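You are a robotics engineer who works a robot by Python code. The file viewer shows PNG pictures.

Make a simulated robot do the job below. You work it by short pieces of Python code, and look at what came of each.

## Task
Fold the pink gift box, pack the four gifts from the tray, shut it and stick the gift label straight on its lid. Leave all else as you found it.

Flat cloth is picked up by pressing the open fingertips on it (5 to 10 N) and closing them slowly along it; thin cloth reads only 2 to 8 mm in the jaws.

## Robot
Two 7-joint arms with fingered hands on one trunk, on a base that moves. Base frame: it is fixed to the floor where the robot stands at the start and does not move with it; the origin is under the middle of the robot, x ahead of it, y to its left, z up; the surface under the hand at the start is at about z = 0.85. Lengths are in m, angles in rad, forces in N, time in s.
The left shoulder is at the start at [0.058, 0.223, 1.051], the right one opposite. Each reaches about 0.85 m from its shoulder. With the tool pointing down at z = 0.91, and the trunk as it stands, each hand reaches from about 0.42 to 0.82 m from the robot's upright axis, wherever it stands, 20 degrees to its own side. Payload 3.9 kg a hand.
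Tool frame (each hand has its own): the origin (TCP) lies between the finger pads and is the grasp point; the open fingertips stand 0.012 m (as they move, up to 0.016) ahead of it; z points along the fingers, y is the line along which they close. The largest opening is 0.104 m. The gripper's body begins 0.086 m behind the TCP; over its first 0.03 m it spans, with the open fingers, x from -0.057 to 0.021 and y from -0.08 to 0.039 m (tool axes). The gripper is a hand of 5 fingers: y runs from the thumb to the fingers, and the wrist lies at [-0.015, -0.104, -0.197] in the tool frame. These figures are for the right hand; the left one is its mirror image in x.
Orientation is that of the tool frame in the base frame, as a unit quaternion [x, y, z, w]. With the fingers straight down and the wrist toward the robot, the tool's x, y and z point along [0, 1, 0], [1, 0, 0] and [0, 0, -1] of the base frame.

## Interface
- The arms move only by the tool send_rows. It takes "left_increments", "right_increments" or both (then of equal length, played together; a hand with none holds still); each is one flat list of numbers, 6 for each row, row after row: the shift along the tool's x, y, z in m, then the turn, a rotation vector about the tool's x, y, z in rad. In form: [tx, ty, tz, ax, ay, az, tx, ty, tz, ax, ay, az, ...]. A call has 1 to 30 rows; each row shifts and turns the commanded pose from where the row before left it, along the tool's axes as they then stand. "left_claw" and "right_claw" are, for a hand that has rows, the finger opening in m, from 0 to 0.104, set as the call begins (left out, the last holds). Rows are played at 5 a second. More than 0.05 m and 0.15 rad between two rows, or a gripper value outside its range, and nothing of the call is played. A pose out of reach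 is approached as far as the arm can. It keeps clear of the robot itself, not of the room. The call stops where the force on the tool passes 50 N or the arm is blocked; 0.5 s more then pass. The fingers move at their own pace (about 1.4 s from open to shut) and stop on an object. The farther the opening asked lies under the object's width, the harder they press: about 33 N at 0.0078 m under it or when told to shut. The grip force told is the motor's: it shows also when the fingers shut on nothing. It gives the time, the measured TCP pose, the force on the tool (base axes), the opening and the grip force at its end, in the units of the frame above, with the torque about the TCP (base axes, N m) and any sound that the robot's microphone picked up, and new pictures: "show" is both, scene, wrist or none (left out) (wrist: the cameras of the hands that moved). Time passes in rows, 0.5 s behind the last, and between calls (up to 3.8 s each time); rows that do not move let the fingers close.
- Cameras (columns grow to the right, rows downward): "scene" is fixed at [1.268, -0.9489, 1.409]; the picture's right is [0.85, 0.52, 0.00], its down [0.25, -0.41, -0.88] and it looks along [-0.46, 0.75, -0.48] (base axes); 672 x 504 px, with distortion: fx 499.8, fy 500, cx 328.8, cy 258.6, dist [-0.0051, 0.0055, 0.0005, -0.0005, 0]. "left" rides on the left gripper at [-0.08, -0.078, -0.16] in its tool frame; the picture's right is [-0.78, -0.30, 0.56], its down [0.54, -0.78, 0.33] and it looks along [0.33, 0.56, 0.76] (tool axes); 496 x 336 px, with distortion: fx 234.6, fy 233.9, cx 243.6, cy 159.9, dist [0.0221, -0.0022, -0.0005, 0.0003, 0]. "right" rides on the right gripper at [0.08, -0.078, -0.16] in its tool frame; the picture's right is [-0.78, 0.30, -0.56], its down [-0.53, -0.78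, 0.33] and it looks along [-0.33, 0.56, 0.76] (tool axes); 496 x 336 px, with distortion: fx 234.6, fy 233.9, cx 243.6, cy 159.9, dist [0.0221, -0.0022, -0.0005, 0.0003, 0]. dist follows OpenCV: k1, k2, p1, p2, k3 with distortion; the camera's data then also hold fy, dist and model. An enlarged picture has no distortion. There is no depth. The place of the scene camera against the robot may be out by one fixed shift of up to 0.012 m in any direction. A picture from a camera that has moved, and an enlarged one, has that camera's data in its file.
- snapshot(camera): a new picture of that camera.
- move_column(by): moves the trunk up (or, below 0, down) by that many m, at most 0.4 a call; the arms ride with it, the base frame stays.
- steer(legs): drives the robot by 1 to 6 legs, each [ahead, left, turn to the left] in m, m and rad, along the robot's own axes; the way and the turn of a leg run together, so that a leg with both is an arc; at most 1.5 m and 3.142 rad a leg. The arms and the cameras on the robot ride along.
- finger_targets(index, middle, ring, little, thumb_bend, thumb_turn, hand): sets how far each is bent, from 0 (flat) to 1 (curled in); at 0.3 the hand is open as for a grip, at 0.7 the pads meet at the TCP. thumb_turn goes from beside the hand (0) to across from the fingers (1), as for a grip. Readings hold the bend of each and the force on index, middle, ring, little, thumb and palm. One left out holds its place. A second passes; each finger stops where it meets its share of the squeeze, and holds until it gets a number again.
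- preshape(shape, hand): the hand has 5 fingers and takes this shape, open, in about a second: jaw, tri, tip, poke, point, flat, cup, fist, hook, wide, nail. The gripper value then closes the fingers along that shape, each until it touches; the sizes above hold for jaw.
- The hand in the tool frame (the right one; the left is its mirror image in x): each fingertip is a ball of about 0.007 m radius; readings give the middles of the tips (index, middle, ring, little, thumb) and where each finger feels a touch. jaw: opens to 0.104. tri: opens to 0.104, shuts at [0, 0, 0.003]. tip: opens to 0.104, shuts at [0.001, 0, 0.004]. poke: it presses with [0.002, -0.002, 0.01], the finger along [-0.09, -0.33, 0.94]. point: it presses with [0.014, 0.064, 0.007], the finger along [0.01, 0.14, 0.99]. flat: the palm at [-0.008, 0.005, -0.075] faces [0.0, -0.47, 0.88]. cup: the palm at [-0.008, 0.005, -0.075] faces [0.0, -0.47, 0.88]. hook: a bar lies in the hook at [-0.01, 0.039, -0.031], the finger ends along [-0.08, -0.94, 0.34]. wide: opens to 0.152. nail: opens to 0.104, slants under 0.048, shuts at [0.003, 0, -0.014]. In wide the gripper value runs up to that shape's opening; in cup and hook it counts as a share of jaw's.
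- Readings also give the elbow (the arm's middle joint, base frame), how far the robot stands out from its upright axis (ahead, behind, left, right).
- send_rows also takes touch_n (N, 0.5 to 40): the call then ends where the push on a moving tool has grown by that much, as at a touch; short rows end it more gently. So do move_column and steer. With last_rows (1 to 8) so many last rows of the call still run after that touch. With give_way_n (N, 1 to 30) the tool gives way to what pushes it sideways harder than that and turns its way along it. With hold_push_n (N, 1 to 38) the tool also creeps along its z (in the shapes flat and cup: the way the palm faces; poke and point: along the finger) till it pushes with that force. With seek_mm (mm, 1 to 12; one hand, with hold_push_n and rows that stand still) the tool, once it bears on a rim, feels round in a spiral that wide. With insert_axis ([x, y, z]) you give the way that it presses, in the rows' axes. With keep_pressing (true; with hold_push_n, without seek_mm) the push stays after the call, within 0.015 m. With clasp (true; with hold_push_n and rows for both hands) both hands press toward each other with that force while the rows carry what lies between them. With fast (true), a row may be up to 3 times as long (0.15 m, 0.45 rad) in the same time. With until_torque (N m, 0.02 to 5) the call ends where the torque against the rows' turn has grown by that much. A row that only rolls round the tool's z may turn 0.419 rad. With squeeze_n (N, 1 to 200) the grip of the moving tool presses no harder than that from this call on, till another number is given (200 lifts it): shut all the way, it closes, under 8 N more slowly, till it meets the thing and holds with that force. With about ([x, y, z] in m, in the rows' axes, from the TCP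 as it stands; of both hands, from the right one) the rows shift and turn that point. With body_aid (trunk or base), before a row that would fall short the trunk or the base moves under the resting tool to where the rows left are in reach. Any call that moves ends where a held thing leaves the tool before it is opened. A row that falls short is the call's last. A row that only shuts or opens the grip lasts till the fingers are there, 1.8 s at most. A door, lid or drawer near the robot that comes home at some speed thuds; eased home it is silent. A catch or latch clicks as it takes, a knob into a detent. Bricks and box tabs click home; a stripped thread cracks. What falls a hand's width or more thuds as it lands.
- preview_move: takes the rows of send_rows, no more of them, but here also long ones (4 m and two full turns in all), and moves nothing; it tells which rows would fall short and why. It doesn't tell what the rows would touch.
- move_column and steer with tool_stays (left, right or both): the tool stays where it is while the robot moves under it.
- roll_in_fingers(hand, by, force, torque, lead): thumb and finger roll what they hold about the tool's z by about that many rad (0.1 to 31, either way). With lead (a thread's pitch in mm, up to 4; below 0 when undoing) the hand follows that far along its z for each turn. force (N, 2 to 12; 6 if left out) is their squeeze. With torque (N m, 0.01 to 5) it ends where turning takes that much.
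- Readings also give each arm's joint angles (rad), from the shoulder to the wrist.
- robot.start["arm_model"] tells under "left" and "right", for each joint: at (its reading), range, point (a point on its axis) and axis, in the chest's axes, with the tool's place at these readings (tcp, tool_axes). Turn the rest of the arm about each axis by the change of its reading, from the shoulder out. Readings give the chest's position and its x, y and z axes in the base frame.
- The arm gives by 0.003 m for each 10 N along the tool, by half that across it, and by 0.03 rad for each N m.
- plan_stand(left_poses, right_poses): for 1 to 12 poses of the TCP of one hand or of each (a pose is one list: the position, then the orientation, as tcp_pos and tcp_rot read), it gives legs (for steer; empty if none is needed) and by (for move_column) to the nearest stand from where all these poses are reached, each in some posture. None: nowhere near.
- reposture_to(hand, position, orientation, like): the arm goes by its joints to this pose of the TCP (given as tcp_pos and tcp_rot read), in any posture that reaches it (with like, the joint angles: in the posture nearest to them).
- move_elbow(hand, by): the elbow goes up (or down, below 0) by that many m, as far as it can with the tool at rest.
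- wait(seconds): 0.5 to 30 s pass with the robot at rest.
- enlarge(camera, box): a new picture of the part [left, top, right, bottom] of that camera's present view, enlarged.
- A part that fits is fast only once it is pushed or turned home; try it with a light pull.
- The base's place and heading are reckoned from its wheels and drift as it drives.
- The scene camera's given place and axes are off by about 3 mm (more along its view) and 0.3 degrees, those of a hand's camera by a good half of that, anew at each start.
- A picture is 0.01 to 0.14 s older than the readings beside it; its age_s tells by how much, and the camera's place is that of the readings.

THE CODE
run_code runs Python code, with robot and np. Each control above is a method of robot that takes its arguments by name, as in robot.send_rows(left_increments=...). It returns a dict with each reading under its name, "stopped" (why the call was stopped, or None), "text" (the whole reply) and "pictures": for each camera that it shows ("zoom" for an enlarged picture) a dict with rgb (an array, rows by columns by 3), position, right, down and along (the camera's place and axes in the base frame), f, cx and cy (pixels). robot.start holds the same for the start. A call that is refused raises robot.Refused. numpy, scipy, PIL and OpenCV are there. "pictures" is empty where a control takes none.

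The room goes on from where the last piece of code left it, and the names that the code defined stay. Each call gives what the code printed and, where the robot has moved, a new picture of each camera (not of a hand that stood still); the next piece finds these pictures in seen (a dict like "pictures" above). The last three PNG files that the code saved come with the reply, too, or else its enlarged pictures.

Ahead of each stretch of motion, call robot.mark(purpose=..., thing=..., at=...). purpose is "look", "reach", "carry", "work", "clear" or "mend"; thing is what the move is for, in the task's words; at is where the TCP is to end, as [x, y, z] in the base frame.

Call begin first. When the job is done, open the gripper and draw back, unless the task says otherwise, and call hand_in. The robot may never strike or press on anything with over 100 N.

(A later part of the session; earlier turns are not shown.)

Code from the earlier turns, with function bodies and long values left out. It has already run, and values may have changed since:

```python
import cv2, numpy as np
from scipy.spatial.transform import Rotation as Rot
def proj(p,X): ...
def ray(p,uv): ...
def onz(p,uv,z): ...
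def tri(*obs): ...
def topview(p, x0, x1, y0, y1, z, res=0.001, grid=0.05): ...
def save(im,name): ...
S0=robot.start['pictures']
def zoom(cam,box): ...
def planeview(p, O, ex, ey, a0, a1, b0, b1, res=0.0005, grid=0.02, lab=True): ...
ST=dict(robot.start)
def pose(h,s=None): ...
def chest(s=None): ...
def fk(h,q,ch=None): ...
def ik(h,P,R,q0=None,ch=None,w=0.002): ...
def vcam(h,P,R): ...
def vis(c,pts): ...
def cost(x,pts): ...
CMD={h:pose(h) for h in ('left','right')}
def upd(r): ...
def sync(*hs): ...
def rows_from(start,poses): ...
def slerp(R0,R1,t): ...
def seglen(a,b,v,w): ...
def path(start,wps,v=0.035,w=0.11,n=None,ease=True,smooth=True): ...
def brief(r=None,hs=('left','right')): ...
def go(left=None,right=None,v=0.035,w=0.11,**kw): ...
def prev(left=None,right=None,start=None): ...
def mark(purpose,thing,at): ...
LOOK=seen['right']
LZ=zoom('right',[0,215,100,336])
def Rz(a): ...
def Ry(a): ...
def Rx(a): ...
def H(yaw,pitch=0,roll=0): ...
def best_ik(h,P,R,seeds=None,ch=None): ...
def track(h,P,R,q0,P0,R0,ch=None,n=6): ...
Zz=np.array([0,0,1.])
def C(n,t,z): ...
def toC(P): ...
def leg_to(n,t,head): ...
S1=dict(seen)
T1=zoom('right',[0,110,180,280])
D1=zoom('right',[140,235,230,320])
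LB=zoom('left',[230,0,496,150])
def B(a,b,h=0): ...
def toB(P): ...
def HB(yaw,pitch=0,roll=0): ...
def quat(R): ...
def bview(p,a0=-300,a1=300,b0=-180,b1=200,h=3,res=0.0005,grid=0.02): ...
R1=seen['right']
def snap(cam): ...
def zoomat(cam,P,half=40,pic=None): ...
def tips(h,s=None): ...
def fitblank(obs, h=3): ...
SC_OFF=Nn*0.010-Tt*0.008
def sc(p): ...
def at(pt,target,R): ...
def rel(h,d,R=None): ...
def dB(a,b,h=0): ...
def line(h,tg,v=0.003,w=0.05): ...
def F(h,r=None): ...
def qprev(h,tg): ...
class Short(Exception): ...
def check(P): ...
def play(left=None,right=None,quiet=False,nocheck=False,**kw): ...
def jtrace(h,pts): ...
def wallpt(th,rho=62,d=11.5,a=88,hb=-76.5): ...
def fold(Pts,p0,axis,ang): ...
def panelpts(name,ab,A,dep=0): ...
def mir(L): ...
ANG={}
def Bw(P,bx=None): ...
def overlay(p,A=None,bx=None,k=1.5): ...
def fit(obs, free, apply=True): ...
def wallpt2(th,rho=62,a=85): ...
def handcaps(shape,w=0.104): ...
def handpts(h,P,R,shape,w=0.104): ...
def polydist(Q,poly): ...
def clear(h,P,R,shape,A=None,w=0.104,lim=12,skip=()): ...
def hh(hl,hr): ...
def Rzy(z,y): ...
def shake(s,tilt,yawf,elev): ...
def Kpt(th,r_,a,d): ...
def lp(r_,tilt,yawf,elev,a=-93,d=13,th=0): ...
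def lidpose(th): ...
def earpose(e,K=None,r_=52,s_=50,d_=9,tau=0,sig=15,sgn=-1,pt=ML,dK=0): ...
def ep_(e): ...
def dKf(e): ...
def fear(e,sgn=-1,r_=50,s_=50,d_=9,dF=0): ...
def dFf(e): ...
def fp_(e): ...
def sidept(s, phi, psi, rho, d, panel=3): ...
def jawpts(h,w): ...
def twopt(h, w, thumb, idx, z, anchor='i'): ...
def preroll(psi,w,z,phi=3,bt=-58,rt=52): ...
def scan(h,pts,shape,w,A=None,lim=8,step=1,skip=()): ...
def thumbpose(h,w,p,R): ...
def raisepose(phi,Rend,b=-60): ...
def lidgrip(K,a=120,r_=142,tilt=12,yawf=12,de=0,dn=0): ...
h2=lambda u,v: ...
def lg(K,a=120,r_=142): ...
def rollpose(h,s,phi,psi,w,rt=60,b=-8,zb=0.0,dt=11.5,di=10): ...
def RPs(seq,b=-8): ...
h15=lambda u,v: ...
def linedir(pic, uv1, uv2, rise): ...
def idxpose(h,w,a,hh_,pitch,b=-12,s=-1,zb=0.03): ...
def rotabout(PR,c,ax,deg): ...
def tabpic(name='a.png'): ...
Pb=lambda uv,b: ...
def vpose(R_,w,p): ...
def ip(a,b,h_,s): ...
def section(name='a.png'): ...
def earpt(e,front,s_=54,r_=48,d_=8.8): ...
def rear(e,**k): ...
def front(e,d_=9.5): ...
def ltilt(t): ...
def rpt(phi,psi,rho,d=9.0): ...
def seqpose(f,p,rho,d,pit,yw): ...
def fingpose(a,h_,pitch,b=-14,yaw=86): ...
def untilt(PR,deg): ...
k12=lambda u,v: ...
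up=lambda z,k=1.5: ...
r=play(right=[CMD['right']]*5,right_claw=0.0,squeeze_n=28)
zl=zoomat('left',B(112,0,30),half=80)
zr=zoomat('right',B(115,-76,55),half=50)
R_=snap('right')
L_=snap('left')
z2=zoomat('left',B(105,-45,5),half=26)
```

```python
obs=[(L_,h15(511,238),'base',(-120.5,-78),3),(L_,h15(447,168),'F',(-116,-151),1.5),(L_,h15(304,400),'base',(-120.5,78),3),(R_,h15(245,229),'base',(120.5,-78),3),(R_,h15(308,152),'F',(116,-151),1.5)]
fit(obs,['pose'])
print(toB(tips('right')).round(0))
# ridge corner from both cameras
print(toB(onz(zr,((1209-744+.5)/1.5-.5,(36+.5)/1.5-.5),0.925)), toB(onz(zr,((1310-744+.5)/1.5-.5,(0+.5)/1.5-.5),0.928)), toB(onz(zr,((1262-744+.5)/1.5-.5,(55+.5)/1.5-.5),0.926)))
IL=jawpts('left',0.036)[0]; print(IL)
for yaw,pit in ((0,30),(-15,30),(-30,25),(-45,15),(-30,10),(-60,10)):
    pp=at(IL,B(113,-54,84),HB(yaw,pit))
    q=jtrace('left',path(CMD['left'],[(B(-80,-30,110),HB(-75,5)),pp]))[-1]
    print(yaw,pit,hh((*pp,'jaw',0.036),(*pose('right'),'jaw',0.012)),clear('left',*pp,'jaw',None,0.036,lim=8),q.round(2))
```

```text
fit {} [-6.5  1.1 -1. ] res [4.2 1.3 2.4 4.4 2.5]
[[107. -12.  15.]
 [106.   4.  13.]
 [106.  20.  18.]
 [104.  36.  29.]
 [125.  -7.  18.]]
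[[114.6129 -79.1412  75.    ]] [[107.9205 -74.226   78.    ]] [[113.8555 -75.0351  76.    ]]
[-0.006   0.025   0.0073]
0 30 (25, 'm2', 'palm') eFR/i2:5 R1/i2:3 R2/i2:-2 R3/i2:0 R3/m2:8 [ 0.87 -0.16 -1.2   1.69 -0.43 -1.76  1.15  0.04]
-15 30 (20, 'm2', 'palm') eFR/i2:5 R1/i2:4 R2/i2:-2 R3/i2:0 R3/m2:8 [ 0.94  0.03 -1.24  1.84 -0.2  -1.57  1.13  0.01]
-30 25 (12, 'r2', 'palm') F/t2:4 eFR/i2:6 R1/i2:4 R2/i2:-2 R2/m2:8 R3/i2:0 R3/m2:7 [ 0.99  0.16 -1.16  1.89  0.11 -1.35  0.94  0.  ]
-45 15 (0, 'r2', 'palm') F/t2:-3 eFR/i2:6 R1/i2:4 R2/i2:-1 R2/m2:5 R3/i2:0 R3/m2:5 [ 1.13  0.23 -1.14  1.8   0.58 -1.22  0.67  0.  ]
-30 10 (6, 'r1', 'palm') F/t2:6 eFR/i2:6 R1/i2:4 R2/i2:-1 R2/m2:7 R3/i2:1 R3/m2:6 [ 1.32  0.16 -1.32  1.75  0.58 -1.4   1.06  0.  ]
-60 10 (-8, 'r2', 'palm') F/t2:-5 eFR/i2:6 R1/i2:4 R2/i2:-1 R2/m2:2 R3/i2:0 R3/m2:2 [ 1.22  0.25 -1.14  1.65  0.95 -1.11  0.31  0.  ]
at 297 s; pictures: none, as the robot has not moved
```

```python
hov=at(IL,B(112,-56,101),HB(-5,30))
W=[(B(-100,-8,70),HB(-92,0)),(B(-80,-30,108),HB(-72,7)),(B(10,-72,112),HB(-32,20)),hov]
pl=path(CMD['left'],W,v=0.035,w=0.13)
print(len(pl),check({'left':pl}))
ww=lambda i:max(0.036,0.104-0.013*(i+1))
scan('left',pl,'jaw',ww,lim=12)
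print([hh((*p,'jaw',ww(i)),(*pose('right'),'jaw',0.012))[0] for i,p in enumerate(pl)])
```

```text
16 None
0 [-107.   -5.   24.] [ 1.13  0.42 -0.86  1.25  1.47 -1.49 -0.96  0.  ] base/i2:8 base/m2:8 table/i2:11
1 [-103.   -7.   57.] [ 1.2   0.46 -0.92  1.3   1.55 -1.45 -0.87  0.  ] 
2 [-97. -10.  79.] [ 1.24  0.5  -0.95  1.37  1.58 -1.39 -0.74  0.  ] L1/t2:7 L2/t2:8
3 [-91. -17.  96.] [ 1.24  0.56 -0.96  1.49  1.56 -1.31 -0.57  0.  ] eFL/t2:11 L1/t2:4 L2/t2:3 L3/t2:9
4 [-84. -26. 106.] [ 1.22  0.6  -0.96  1.61  1.5  -1.23 -0.38  0.  ] L2/t2:12
5 [-75. -34. 109.] [ 1.2   0.63 -0.96  1.72  1.39 -1.16 -0.19  0.01] 
6 [-63. -42. 110.] [ 1.17  0.63 -0.97  1.83  1.22 -1.12  0.03  0.01] 
7 [-48. -51. 111.] [ 1.14  0.61 -0.97  1.92  1.04 -1.13  0.26  0.01] 
8 [-31. -58. 111.] [ 1.11  0.57 -0.99  2.    0.84 -1.18  0.47  0.01] 
9 [-14. -65. 112.] [ 1.09  0.51 -1.01  2.05  0.64 -1.26  0.66  0.01] 
10 [  5. -71. 112.] [ 1.08  0.43 -1.06  2.07  0.47 -1.36  0.84  0.01] 
11 [ 24. -75. 111.] [ 1.1   0.34 -1.15  2.07  0.3  -1.47  1.    0.01] 
12 [ 47. -78. 108.] [ 1.14  0.24 -1.25  2.02  0.16 -1.58  1.15  0.01] 
13 [ 71. -80. 103.] [ 1.16  0.12 -1.33  1.94  0.04 -1.69  1.27  0.03] 
14 [ 95. -81.  97.] [ 1.08 -0.01 -1.32  1.82 -0.13 -1.76  1.28  0.04] 
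15 [104. -81.  95.] [ 0.97 -0.09 -1.24  1.77 -0.28 -1.76  1.18  0.04] 
[122, 124, 126, 129, 131, 126, 116, 106, 94, 80, 67, 54, 40, 29, 25, 24]
at 297 s; pictures: scene
```

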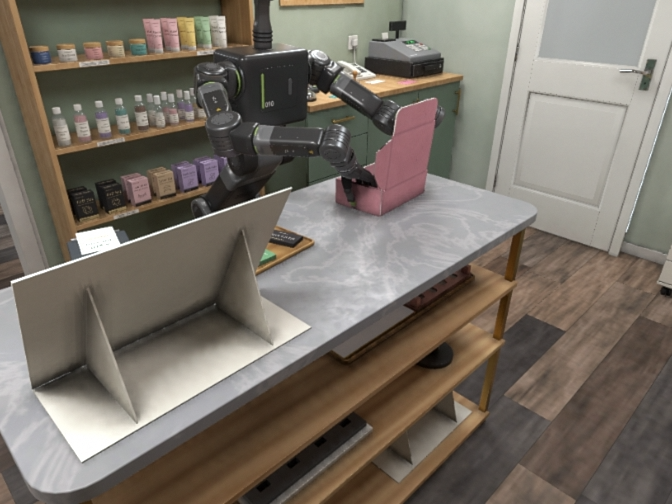

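```python
mark('reach','top of the right side wall of the gift box',hov[0])
W=[(B(-104,-8,72),HB(-92,0)),(B(-92,-30,116),HB(-72,7)),(B(10,-72,116),HB(-32,20)),hov]
pl=path(CMD['left'],W,v=0.035,w=0.13)
r=play(left=pl[:3],quiet=True)
r=play(left=pl[3:],left_claw=0.036)
brief(r,['right'])
print(toB(tips('left')).round(0)); print(toB(tips('right')).round(0))
R_=snap('right'); L_=snap('left')
zl=zoomat('left',B(113,-56,82),half=50); zr=zoomat('right',B(113,-60,80),half=60); save(np.hstack([up(zl)[:495],up(zr)[:495]]),'a.png')
```

```text
t 302.1 stopped: None
  left [0.5868 0.2345 0.9311] err [  3.1  -0.1 -13.7] rot 0.023 F [0.9, 0.2, -0.7] T [0.01, 0.0, 0.01] w 0.0354 ff [0.0, 0.0, 0.0, 0.0, 0.1, 0.1] q [0.878, -0.105, -1.196, 1.77, -0.379, -1.723, 1.089]
  text: ["left joints allow a turn about the tool's z of: [3.84, -0.524]", 'stops so far: 1, the hardest at 51 N']
t 302.1 stopped: None
  right [0.6534 0.2021 0.8678] err [-3.6  3.  -1.2] rot 0.017 F [-0.6, -0.3, 0.0] T [0.01, 0.02, 0.0] w 0.0155 ff [11.3, 6.9, 1.9, 0.0, 20.2, 0.1] q [1.344, 0.511, -1.237, 1.077, 1.854, -1.365, -1.192]
  text: ["left joints allow a turn about the tool's z of: [3.84, -0.524]", 'stops so far: 1, the hardest at 51 N']
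[[112. -55.  90.]
 [ 95. -54.  90.]
 [ 78. -53.  94.]
 [ 62. -55. 106.]
 [101. -98.  65.]]
[[101. -12.  14.]
 [103.   4.  15.]
 [104.  20.  19.]
 [105.  36.  29.]
 [120.  -7.  19.]]
at 302 s; pictures: scene, right, left, a.png
```

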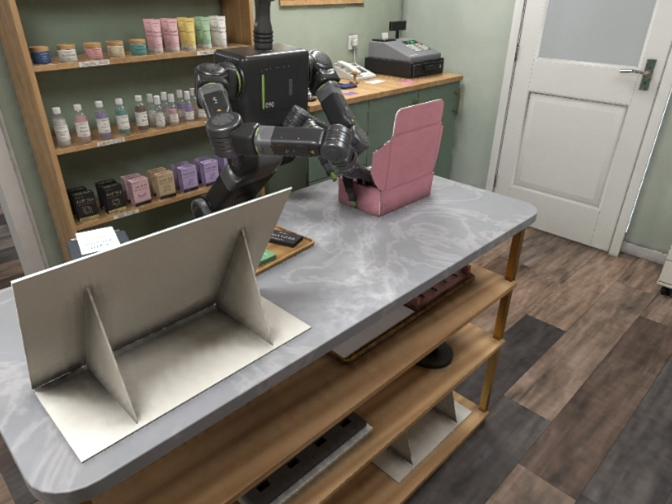

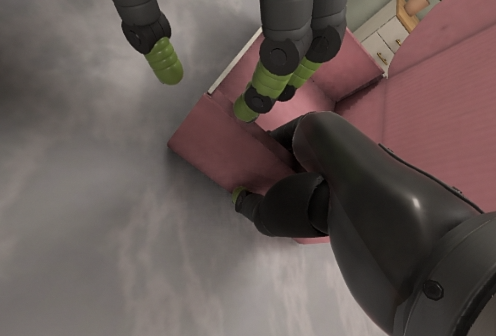

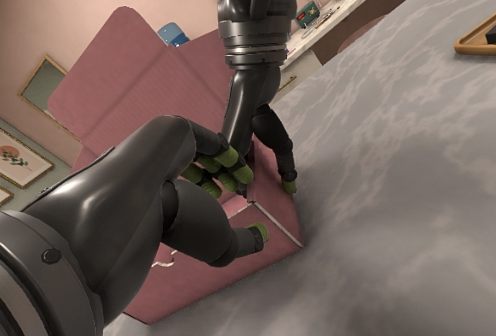

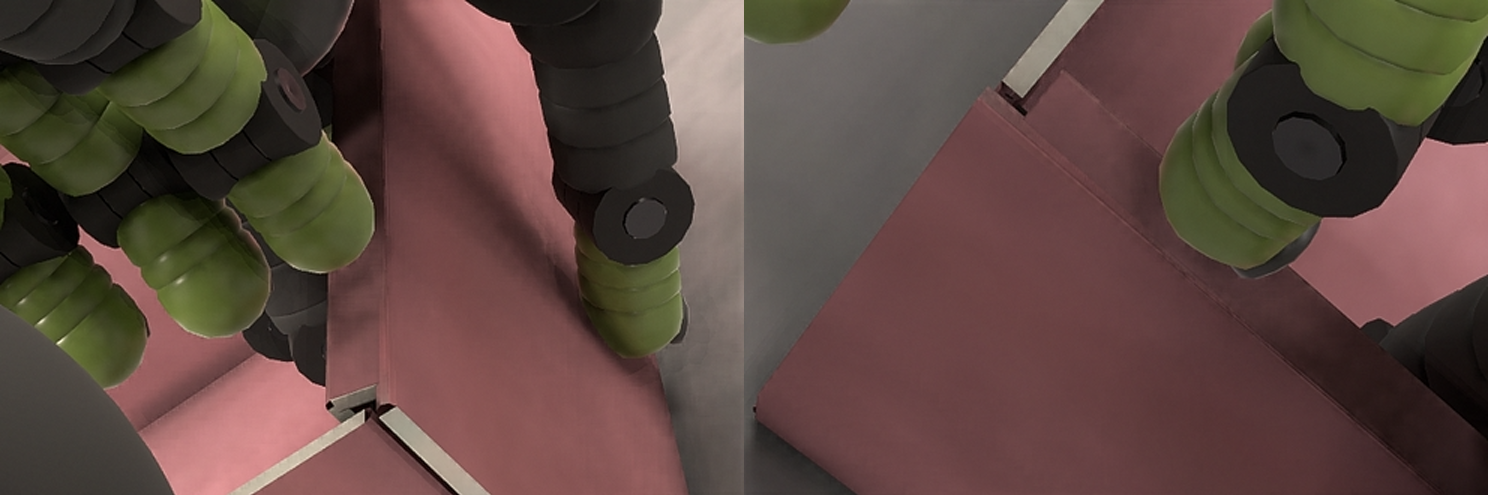

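```python
for nm,a,b in (('inner',(330,404),(318,72)),('outer',(377,386),(283,115)),('tip',(322,222),(478,208))):
    X,res=tri((zl,h15(*a)),(zr,h15(*b))); print(nm,toB(X).round(1),(res*1000).round(1))
for uv in ((328,404),(328,150)): print('L inner',toB(onz(zl,h15(*uv),0.85+0.078)).round(1))
for uv in ((378,386),(383,150),(381,10)): print('L outer',toB(onz(zl,h15(*uv),0.85+0.078)).round(1))
for uv in ((318,72),(596,295),(740,425)): print('R inner',toB(onz(zr,h15(*uv),0.85+0.078)).round(1))
print(toB(zl['position']))
```

```text
inner [100.7 -73.1  79.7] [1.3 1.3]
outer [106.6 -73.8  78.4] [1.3 1.3]
tip [110.5 -55.7  89.5] [0.1 0.1]
L inner [[100.8 -71.8  78. ]]
L inner [[105.2 -15.2  78. ]]
L outer [[108.  -74.9  78. ]]
L outer [[114.2 -26.3  78. ]]
L outer [[118.5  15.   78. ]]
R inner [[ 97.1 -72.7  78. ]]
R inner [[ 98.4 -36.4  78. ]]
R inner [[100.9 -14.8  78. ]]
[ 171.8015 -232.9294  177.4   ]
at 302 s; pictures: none, as the robot has not moved
```

```python
c0=CMD['left']
w1=(c0[0]+dB(-4.5,0,-1),c0[1]); w2=(c0[0]+dB(-5,0,-8),c0[1]); w3=(c0[0]+dB(-5,0,-19),c0[1])
mark('work','right side wall of the gift box: press its top down',w3[0])
r=play(left=[w1,(c0[0]+dB(-5,0,-4),c0[1]),w2,(c0[0]+dB(-5,0,-12),c0[1]),(c0[0]+dB(-5,0,-16),c0[1]),w3])
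brief(r,['right'])
print(toB(tips('left')).round(0)); print(toB(tips('right')).round(0))
zl=zoomat('left',B(108,-56,82),half=50); zr=zoomat('right',B(108,-60,80),half=60); save(np.hstack([up(zl)[:495],up(zr)[:495]]),'a.png')
```

```text
t 303.7 stopped: None
  left [0.5833 0.2399 0.9216] err [-1.2  0.4 -4.2] rot 0.03 F [-2.9, 1.2, 15.9] T [-0.17, -0.5, 0.05] w 0.0376 ff [15.4, 0.0, 0.0, 0.1, 0.0, 0.0] q [0.997, -0.038, -1.347, 1.78, -0.271, -1.752, 1.274]
  text: ["left joints allow a turn about the tool's z of: [4.014, -0.524]", 'stops so far: 1, the hardest at 51 N']
t 303.7 stopped: None
  right [0.653  0.2021 0.8678] err [-4.   3.  -1.2] rot 0.015 F [2.4, -1.0, -0.7] T [0.04, 0.01, -0.05] w 0.0155 ff [11.3, 7.0, 1.7, 0.1, 20.4, 0.0] q [1.342, 0.508, -1.239, 1.066, 1.854, -1.363, -1.199]
  text: ["left joints allow a turn about the tool's z of: [4.014, -0.524]", 'stops so far: 1, the hardest at 51 N']
[[ 107.  -57.   83.]
 [  90.  -58.   81.]
 [  73.  -57.   85.]
 [  57.  -60.   97.]
 [  96. -102.   55.]]
[[101. -13.  14.]
 [103.   4.  15.]
 [104.  20.  19.]
 [105.  36.  29.]
 [121.  -8.  18.]]
at 304 s; pictures: scene, left, a.png
```

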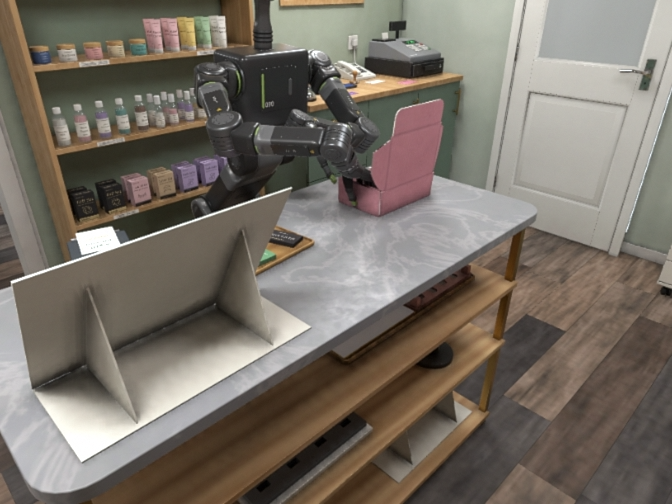

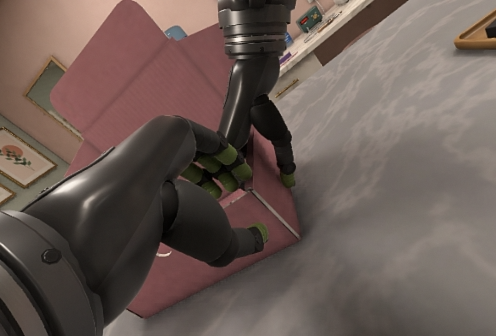

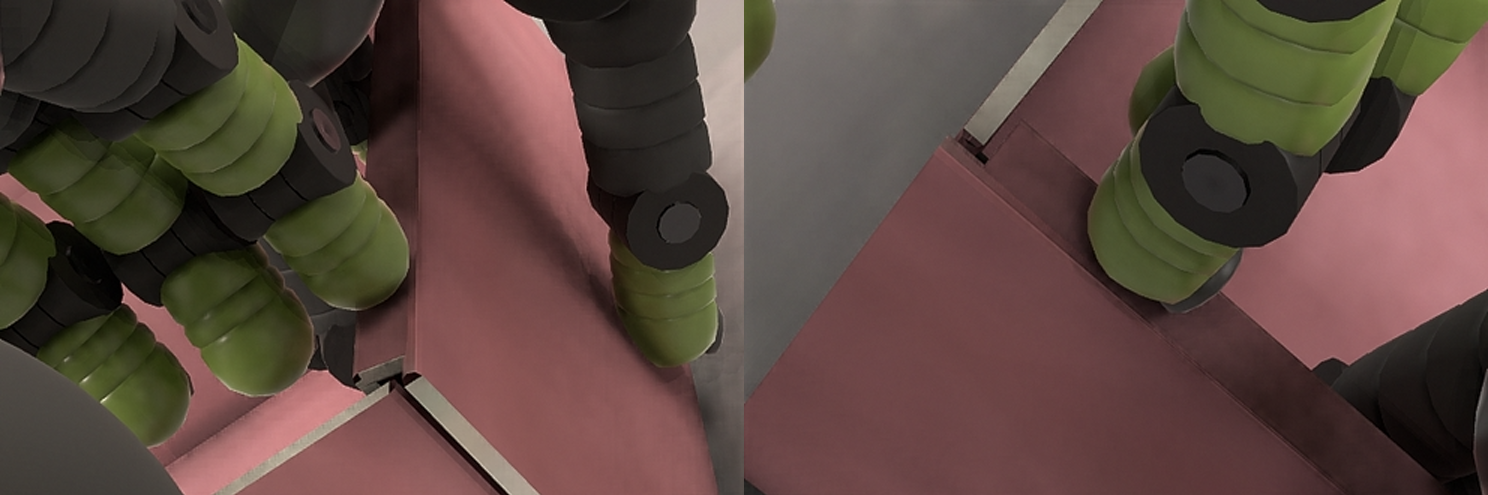

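```python
c0=CMD['left']
pl=[(c0[0]+dB(0,0.4*k,-1.5*k),c0[1]) for k in range(1,6)]
r=play(left=pl+[pl[-1]]*2,right=[CMD['right']]*7,squeeze_n=8)
print(toB(tips('left')).round(0)); print(toB(tips('right')).round(0))
zl=zoomat('left',B(108,-70,78),half=25); zr=zoomat('right',B(108,-60,80),half=60); save(np.hstack([up(zl)[:495],up(zr)[:495]]),'a.png')
```

```text
t 305.6 stopped: None
  left [0.5841 0.2389 0.9207] err [-2.4 -0.3  2.4] rot 0.043 F [-4.1, 2.5, 24.9] T [-0.33, -0.75, 0.02] w 0.0364 ff [24.8, 0.0, 0.1, 0.0, 0.0, 0.0] q [1.026, -0.026, -1.382, 1.775, -0.255, -1.745, 1.325]
  right [0.6524 0.2022 0.8688] err [-4.6  3.1 -0.2] rot 0.013 F [1.8, 1.6, -0.1] T [0.02, 0.01, -0.01] w 0.0155 ff [2.0, 1.5, 0.4, 0.1, 2.3, 0.0] q [1.342, 0.508, -1.239, 1.068, 1.854, -1.365, -1.197]
  text: ["left joints allow a turn about the tool's z of: [4.014, -0.698]", "right joints allow a turn about the tool's z of: [4.014, -0.698]", 'heard: click, click', 'stops so far: 1, the hardest at 51 N']
[[ 108.  -56.   81.]
 [  91.  -57.   81.]
 [  73.  -57.   84.]
 [  58.  -59.   96.]
 [  97. -101.   54.]]
[[102. -15.  15.]
 [102.   3.  16.]
 [104.  20.  19.]
 [104.  34.  30.]
 [123.  -8.  18.]]
at 306 s; pictures: scene, a.png
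```

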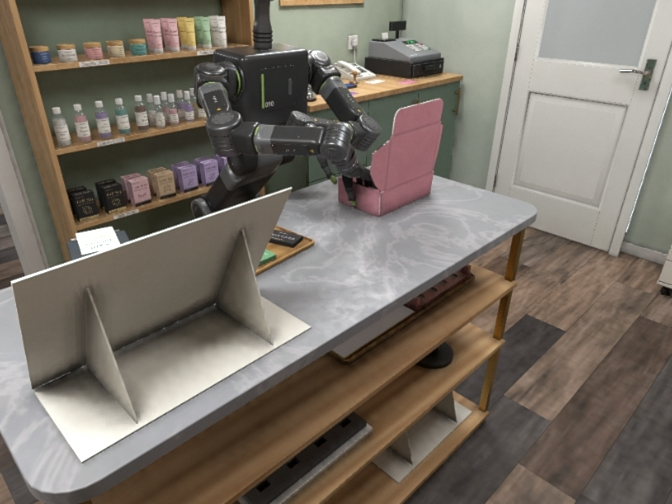

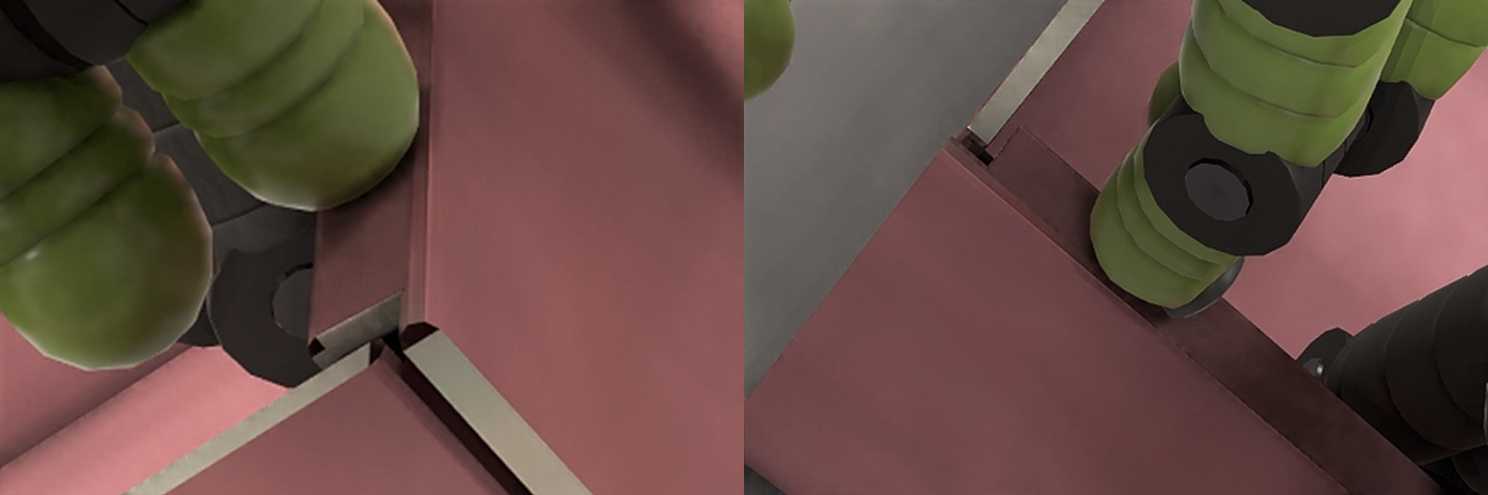

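```python
ANG.update(R1=90,R2=87,R3=93)
for nm in ('S0','S1','T1','LOOK','LZ','D1'):
    p=globals().get(nm)
    if isinstance(p,dict) and 'rgb' in p: print(nm,p['rgb'].shape,np.round(p['position'],3),np.round(p['along'],2),p.get('f'))
    else: print(nm,type(p), list(p.keys()) if isinstance(p,dict) else '')
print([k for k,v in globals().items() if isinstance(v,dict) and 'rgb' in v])
save(up(T1,2),'a.png')
print(SC_OFF)
```

```text
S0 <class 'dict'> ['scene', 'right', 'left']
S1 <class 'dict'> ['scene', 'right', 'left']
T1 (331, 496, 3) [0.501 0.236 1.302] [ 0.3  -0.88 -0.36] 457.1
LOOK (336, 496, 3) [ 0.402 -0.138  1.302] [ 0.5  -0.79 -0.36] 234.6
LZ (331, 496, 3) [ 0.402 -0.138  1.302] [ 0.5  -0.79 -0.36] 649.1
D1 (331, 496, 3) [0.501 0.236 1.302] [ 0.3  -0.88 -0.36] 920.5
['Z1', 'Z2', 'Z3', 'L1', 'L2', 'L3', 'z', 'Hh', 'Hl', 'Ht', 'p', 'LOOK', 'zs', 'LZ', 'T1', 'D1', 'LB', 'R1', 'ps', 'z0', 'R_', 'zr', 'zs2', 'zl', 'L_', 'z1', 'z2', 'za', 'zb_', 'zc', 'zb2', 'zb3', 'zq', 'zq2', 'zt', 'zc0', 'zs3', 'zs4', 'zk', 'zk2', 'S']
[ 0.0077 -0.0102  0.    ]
at 306 s; pictures: a.png
```

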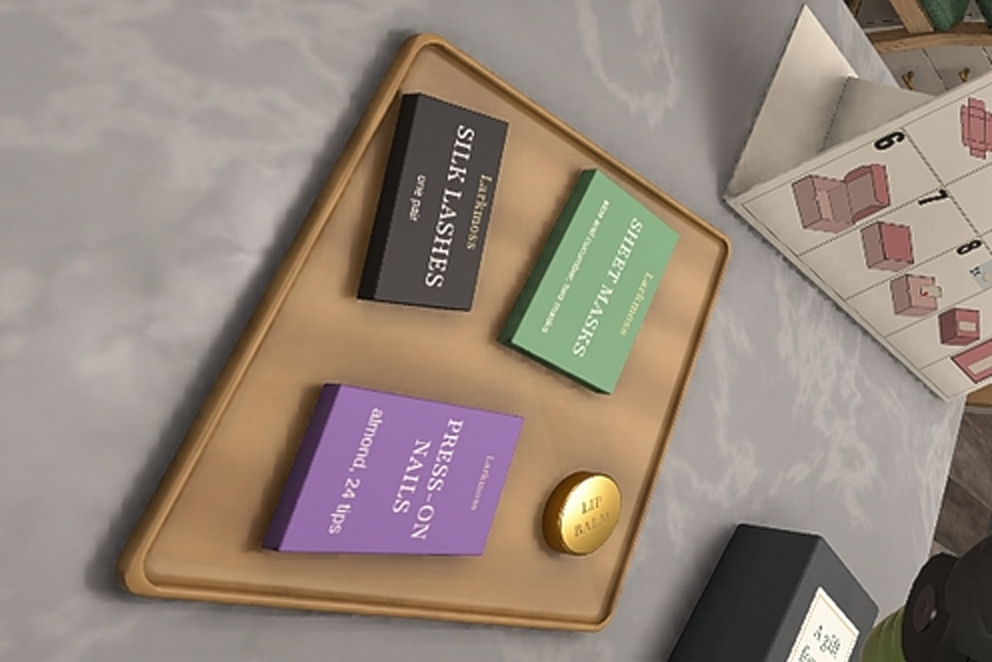

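```python
for nm,p in (('S0r',S0['right']),('S0l',S0['left']),('S1r',S1['right']),('S1l',S1['left']),('LOOK',LOOK),('R1',R1),('LB',LB)):
    print(nm,np.round(p['position'],3),np.round(p['along'],2),proj(p,np.array([0.53,-0.13,0.86])).round(0))
save(np.vstack([np.hstack([up(S0['right']),up(S0['left'])]),np.hstack([up(S1['right']),up(LOOK)])]),'a.png')
zt1=zoom('scene',[230,205,340,290]); save(up(zt1,1.5),'b.png')
```

```text
S0r [ 0.456 -0.227  1.284] [ 0.55 -0.33 -0.76] [[ 36. 182.]]
S0l [0.391 0.117 1.28 ] [ 0.55  0.33 -0.76] [[539.  82.]]
S1r [0.501 0.236 1.302] [ 0.3  -0.88 -0.36] [[107. 204.]]
S1l [0.553 0.486 1.277] [ 0.62  0.19 -0.76] [[-10000. -10000.]]
LOOK [ 0.402 -0.138  1.302] [ 0.5  -0.79 -0.36] [[-198.   35.]]
R1 [0.717 0.377 1.185] [ 0.43 -0.48 -0.76] [[377. 405.]]
LB [0.553 0.486 1.277] [ 0.62  0.19 -0.76] [[-10000. -10000.]]
at 306 s; pictures: a.png, b.png
```

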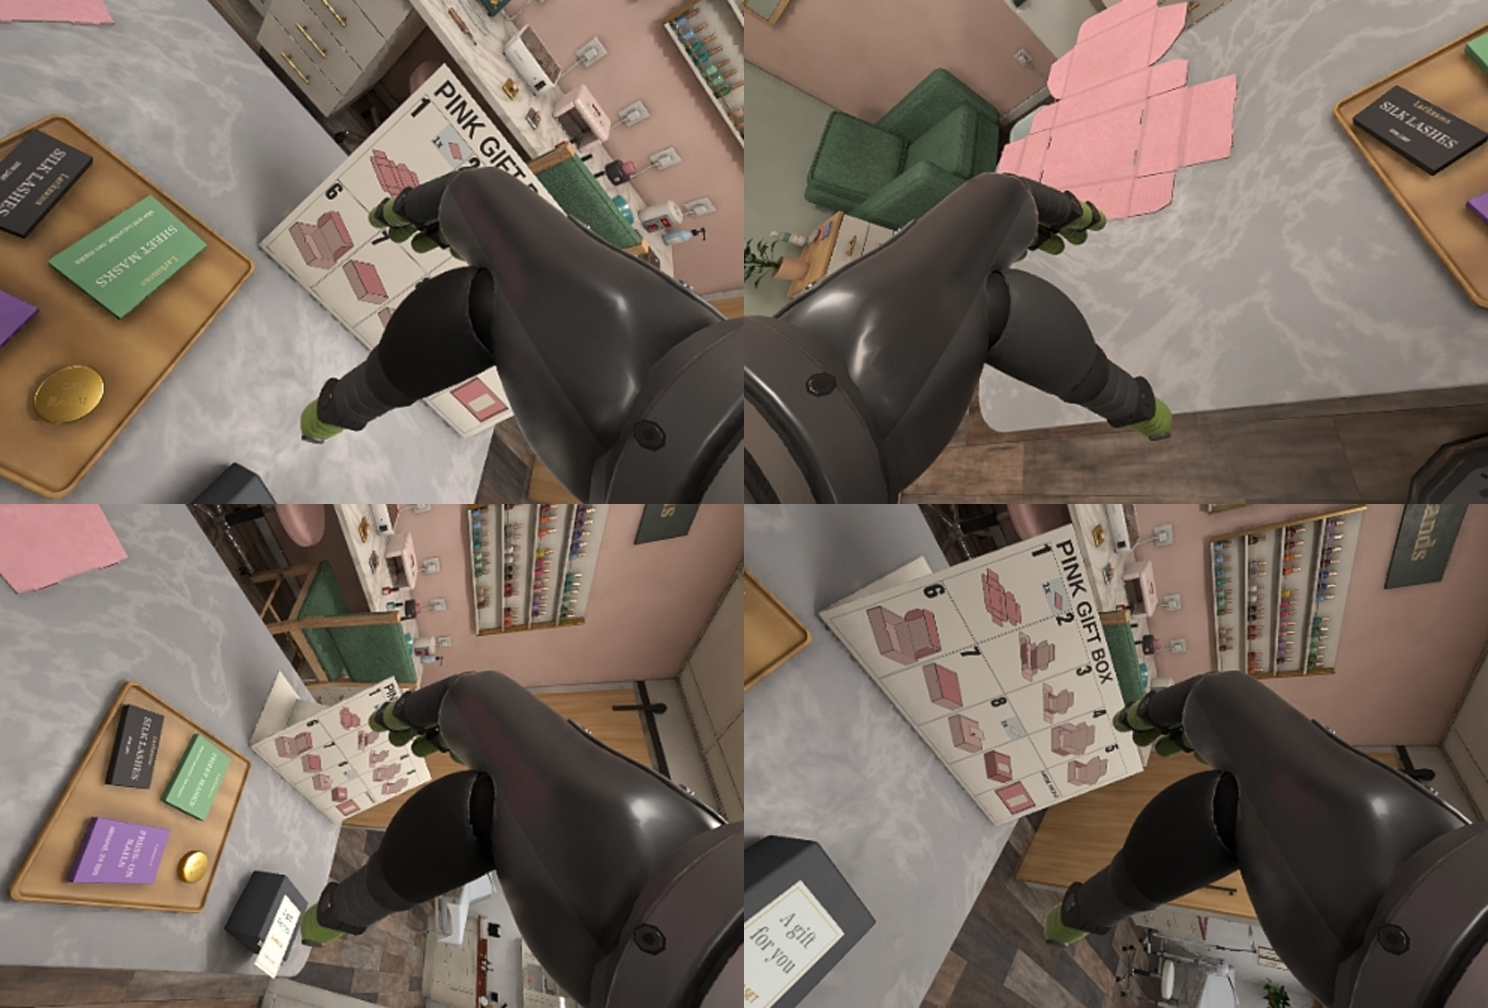

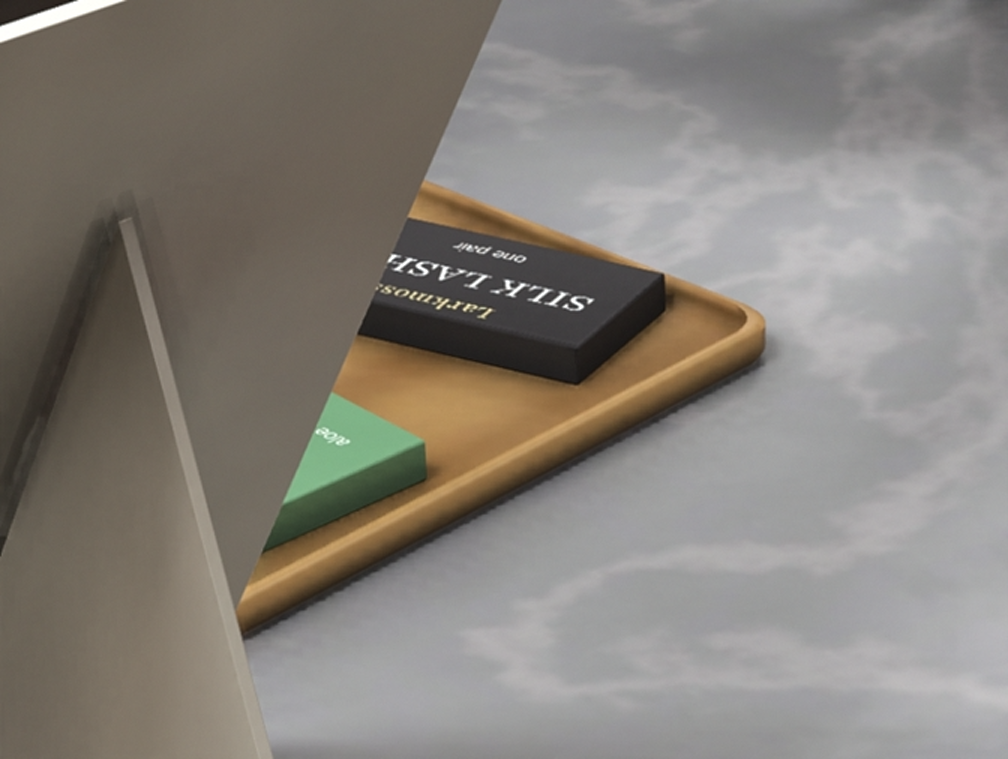

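```python
from scipy.optimize import least_squares
sr=S0['right']; sl=S0['left']; zt1s=sc(zt1)
def cub(x,c):
    # c=(sx,sy,top): sx +1 far, sy +1 left
    cx,cy,th,L,Wd,z0,Ht=x; u=np.array([np.cos(th),np.sin(th),0]); v=np.array([-np.sin(th),np.cos(th),0])
    return np.array([cx,cy,z0+Ht*c[2]])+u*c[0]*L/2+v*c[1]*Wd/2
def fitcub(obs,x0,z0=None):
    def f(x):
        out=[]
        for p,uv,c in obs:
            d=ray(p,uv)[0]; v=cub(x,c)-np.array(p['position']); out+=list((v-d*(v@d))*1000)
        if z0: out.append((x[5]-z0)*1000)
        return np.array(out)
    s=least_squares(f,x0,x_scale=[.01,.01,.1,.01,.01,.01,.01]); x=s.x
    print('c',x[:2].round(4),'th',round(np.degrees(x[2]),1),'size',(x[[3,4,6]]*1000).round(1),'z0',round(x[5],4),'res',np.linalg.norm(s.fun[:len(obs)*3].reshape(-1,3),axis=1).round(1)); return x
G={}
G['black']=fitcub([(T1,h2(421,94),(1,1,1)),(T1,h2(508,121),(1,-1,1)),(T1,h2(470,310),(-1,-1,1)),(T1,h2(376,302),(-1,1,1)),(T1,h2(402,94),(1,1,0)),(T1,h2(357,297),(-1,1,0)),
 (sr,h15(35,128),(1,1,1)),(sr,h15(93,158),(1,-1,1)),(sl,h15(1396-744,86),(1,-1,1)),(sl,h15(1485-744,132),(-1,-1,1))],[0.595,-0.062,0,0.1,0.05,0.856,0.02])
G['green']=fitcub([(T1,h2(596,170),(1,1,1)),(T1,h2(679,236),(1,-1,1)),(T1,h2(609,393),(-1,-1,1)),(T1,h2(512,344),(-1,1,1)),(T1,h2(583,170),(1,1,0)),(T1,h2(500,340),(-1,1,0)),
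 (sr,h15(155,196),(1,1,1)),(sr,h15(206,245),(1,-1,1)),(sr,h15(120,317),(-1,-1,1)),(sr,h15(49,262),(-1,1,1))],[0.585,-0.168,0,0.1,0.08,0.856,0.02])
G['purple']=fitcub([(T1,h2(340,386),(1,1,1)),(T1,h2(524,416),(1,-1,1)),(T1,h2(485,555),(-1,-1,1)),(T1,h2(279,552),(-1,1,1)),(T1,h2(325,384),(1,1,0)),(T1,h2(262,546),(-1,1,0)),(sr,h15(39,311),(1,-1,1))],[0.46,-0.09,0,0.08,0.1,0.856,0.02])
print(tri((T1,h2(590,514)),(sr,h15(68,393))))
for nm,a,b in (('far-left',(425,38),(62,117)),('far-right',(730,246),(254,268)),('near-right',(603,630),(60,497))): print(nm,tri((T1,h2(*a)),(sr,h15(*b))))
print(onz(T1,h2(132,585),0.862))
save(np.hstack([topview(T1,0.36,0.70,-0.32,0.02,0.868,res=0.0005),topview(sr,0.36,0.70,-0.32,0.02,0.868,res=0.0005)]),'a.png')
```

```text
c [ 0.5971 -0.0642] th 5.7 size [96.8 48.3  8.4] z0 0.8621 res [3.5 4.3 2.  2.6 2.6 1.4 3.2 3.3 5.2 2.9]
c [ 0.5831 -0.1738] th -13.8 size [109.4  77.5   8. ] z0 0.8614 res [2.3 2.9 3.5 2.2 2.6 3.  2.7 4.5 3.6 4.4]
c [ 0.4706 -0.0926] th -3.4 size [67.2 99.9 10.8] z0 0.8603 res [1.1 3.8 1.5 1.2 1.1 0.2 5.7]
(array([ 0.4518, -0.2026,  0.8742]), array([0.0039, 0.0039]))
far-left (array([ 0.6734, -0.0351,  0.8621]), array([0.0027, 0.0027]))
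far-right (array([ 0.6349, -0.2847,  0.8617]), array([0.0043, 0.0043]))
near-right (array([ 0.3862, -0.2436,  0.8657]), array([0.0027, 0.0027]))
[[0.4273 0.0009 0.862 ]]
at 306 s; pictures: a.png
```

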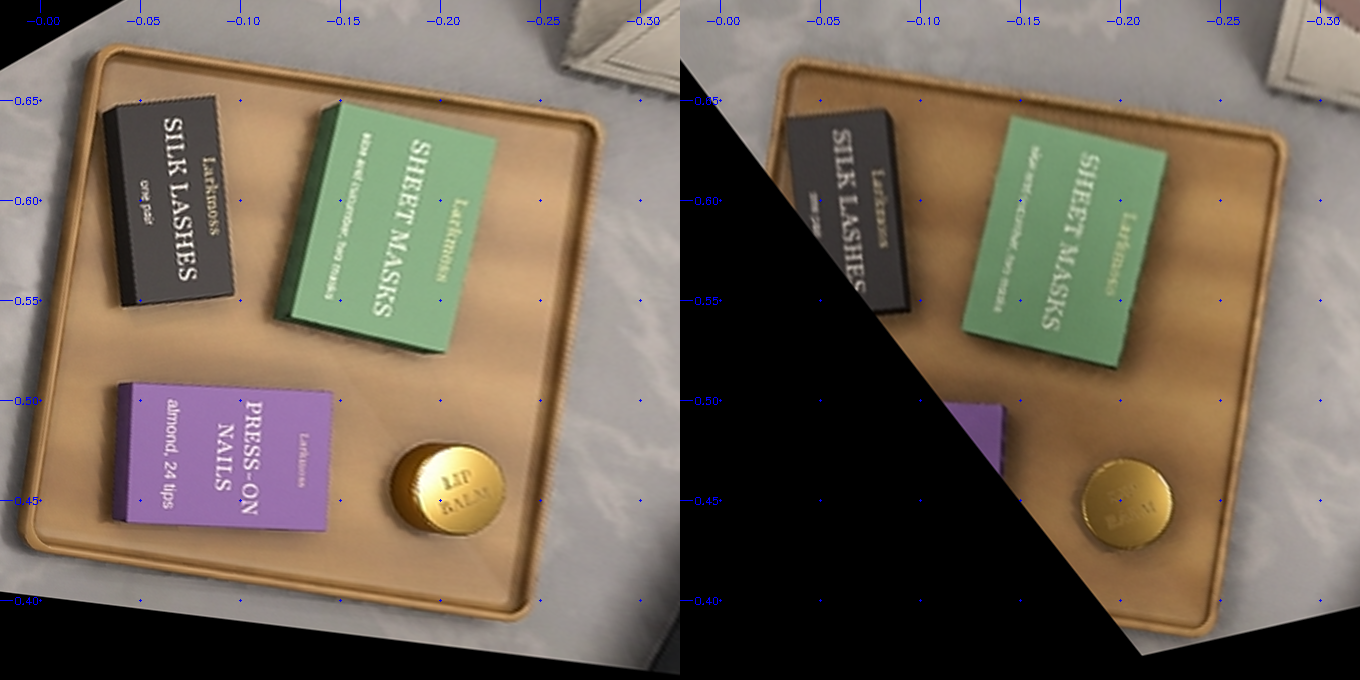

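```python
G={'black':dict(c=np.array([0.600,-0.066]),th=5.7,L=0.100,W=0.050,H=0.011),
   'green':dict(c=np.array([0.586,-0.175]),th=-13.8,L=0.110,W=0.078,H=0.010),
   'purple':dict(c=np.array([0.471,-0.094]),th=-93.0,L=0.100,W=0.070,H=0.012),
   'tin':dict(c=np.array([0.455,-0.206]),th=-60,L=0.045,W=0.045,H=0.017)}
print(ST['text'])
q0=np.array(ST['right_joint angles'])
def tq(PR): return list(map(float,PR[0]))+list(map(float,Rot.from_matrix(PR[1]).as_quat()))
ps=[]
for k,g in G.items():
    PR=(np.r_[g['c'],0.872],H(g['th']+90)); ps.append(tq(PR))
    pts=path(CMD['right'],[(B(117,0,130),HB(89)),(PR[0]+[0,0,0.08],PR[1]),PR])
    print(k,toC(PR[0]).round(3),jtrace('right',pts)[-1].round(2),check({'right':pts}))
ps.append(tq((B(0,0,20),HB(90))))
print(robot.plan_stand(right_poses=ps)['text'])
```

```text
t: 305.6
left_tcp_pos: [0.5841, 0.2389, 0.9207]
left_tcp_rot: [0.758, 0.589, 0.173, 0.219]
left_contact_force: [-4.1, 2.5, 24.9]
left_mean force: [-4.55, 2.22, 24.29]
left_wrist_torque: [-0.33, -0.75, 0.02]
left_grip_width: 0.0364
left_grasp_force: 0.0
left_shape: jaw
left_bend: [0.55, 0.56, 0.56, 0.56, 0.56, 1.0]
left_finger forces: [24.8, 0.0, 0.1, 0.0, 0.0, 0.0]
left_fingertips: [[-0.0063, 0.0274, 0.0046], [0.0107, 0.0246, 0.0038], [0.0284, 0.0256, 0.0005], [0.0437, 0.0281, -0.0116], [0.0005, -0.026, 0.0031]]
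left_touch: [[-0.0039, 0.028, 0.0114], -, -, -, -]
left_joint angles: [1.026, -0.026, -1.382, 1.775, -0.255, -1.745, 1.325]
left_elbow: [0.4814, 0.5845, 0.9587]
right_tcp_pos: [0.6524, 0.2022, 0.8688]
right_tcp_rot: [0.077, 0.997, -0.003, -0.006]
right_contact_force: [1.8, 1.6, -0.1]
right_mean force: [1.19, 0.76, 0.28]
right_wrist_torque: [0.02, 0.01, -0.01]
right_grip_width: 0.0155
right_grasp_force: 7.9
right_shape: jaw
right_bend: [0.57, 0.59, 0.6, 0.61, 0.73, 1.0]
right_finger forces: [2.0, 1.5, 0.4, 0.1, 2.3, 0.0]
right_fingertips: [[0.0069, 0.0235, 0.0042], [-0.0111, 0.0233, 0.0026], [-0.0278, 0.0217, -0.0005], [-0.0418, 0.0213, -0.0115], [0.0, 0.0019, 0.0012]]
right_touch: [[0.0075, 0.019, 0.004], [-0.0103, 0.0165, 0.0039], [-0.0273, 0.0156, 0.0003], -, [-0.0014, 0.0085, 0.0018]]
right_joint angles: [1.342, 0.508, -1.239, 1.068, 1.854, -1.365, -1.197]
right_elbow: [0.3587, 0.0337, 1.0645]
left joints allow a turn about the tool's z of: [4.014, -0.698]
right joints allow a turn about the tool's z of: [4.014, -0.698]
trunk travel left (down, up): [-0.258, 0.133]
robot x, y, heading: [0.142, 0.4642, -0.242]
stands out: [0.636, 0.391, 0.279, 0.442]
chest position: [0.1304, 0.4688, 1.144]
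chest axes: [[0.9687, -0.24, -0.0636], [0.2405, 0.9707, 0.0003], [0.0616, -0.0156, 0.998]]
heard: click, click
stops so far: 1, the hardest at 51 N
black [0.598 0.085 0.872] [ 1.52  0.5  -1.54  0.14  2.07 -1.81 -2.24 13.54] right hand would fall short: row 11, 12, 13 (row 11: the arm is stretched; short by 0.008 m and 0.0 rad; the last pose is in reach with the trunk moved by -0.1 m; with body_aid the robot looks for a place from which the rows are in reach)
green [ 0.611 -0.024  0.872] [ 1.5   0.67 -1.32  0.13  1.93 -1.64 -2.1  31.66] right hand would fall short: row 13, 14, 15, 16, 19 (row 13: joint 4 at its end (1 is at the shoulder); short by 0.033 m and 0.0 rad; no clear posture reaches the last pose from here; it does with the base 0.1 m ahead and 0.0 to the left and the trunk moved by -0.15; with body_aid the robot looks for a place from which the rows are in reach)
purple [0.48  0.026 0.872] [ 1.22  1.52 -1.37  1.75  1.47 -0.72  0.07  0.  ] None
tin [ 0.492 -0.086  0.872] [ 1.1   1.28 -1.05  0.94  2.06 -1.26 -1.27  0.  ] None
legs: [[0.0, -0.15, 0.0], [0.0, 0.0, 0.262]]
by: -0.2
at 306 s; pictures: scene
```

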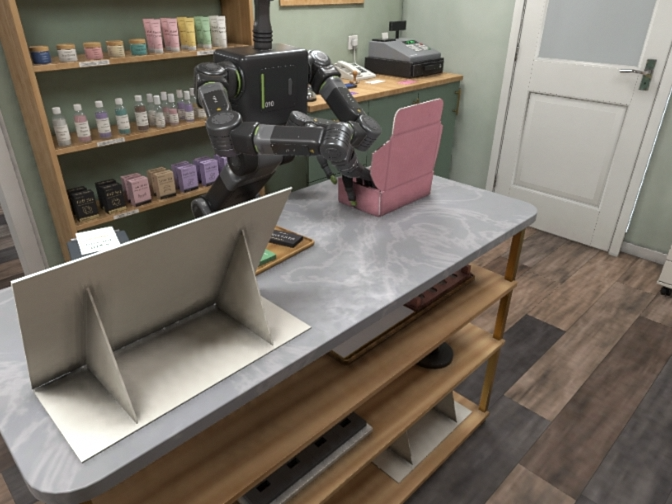

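```python
zd=zoom('scene',[50,210,150,285])
save(np.vstack([np.hstack([up(LZ)[:490],up(D1)[:490]]),np.hstack([cv2.resize(zd['rgb'],(744,560)),cv2.resize(LOOK['rgb'][60:230,40:270],(744,560),interpolation=cv2.INTER_CUBIC)])]),'a.png')
```

```text
at 306 s; pictures: a.png
```

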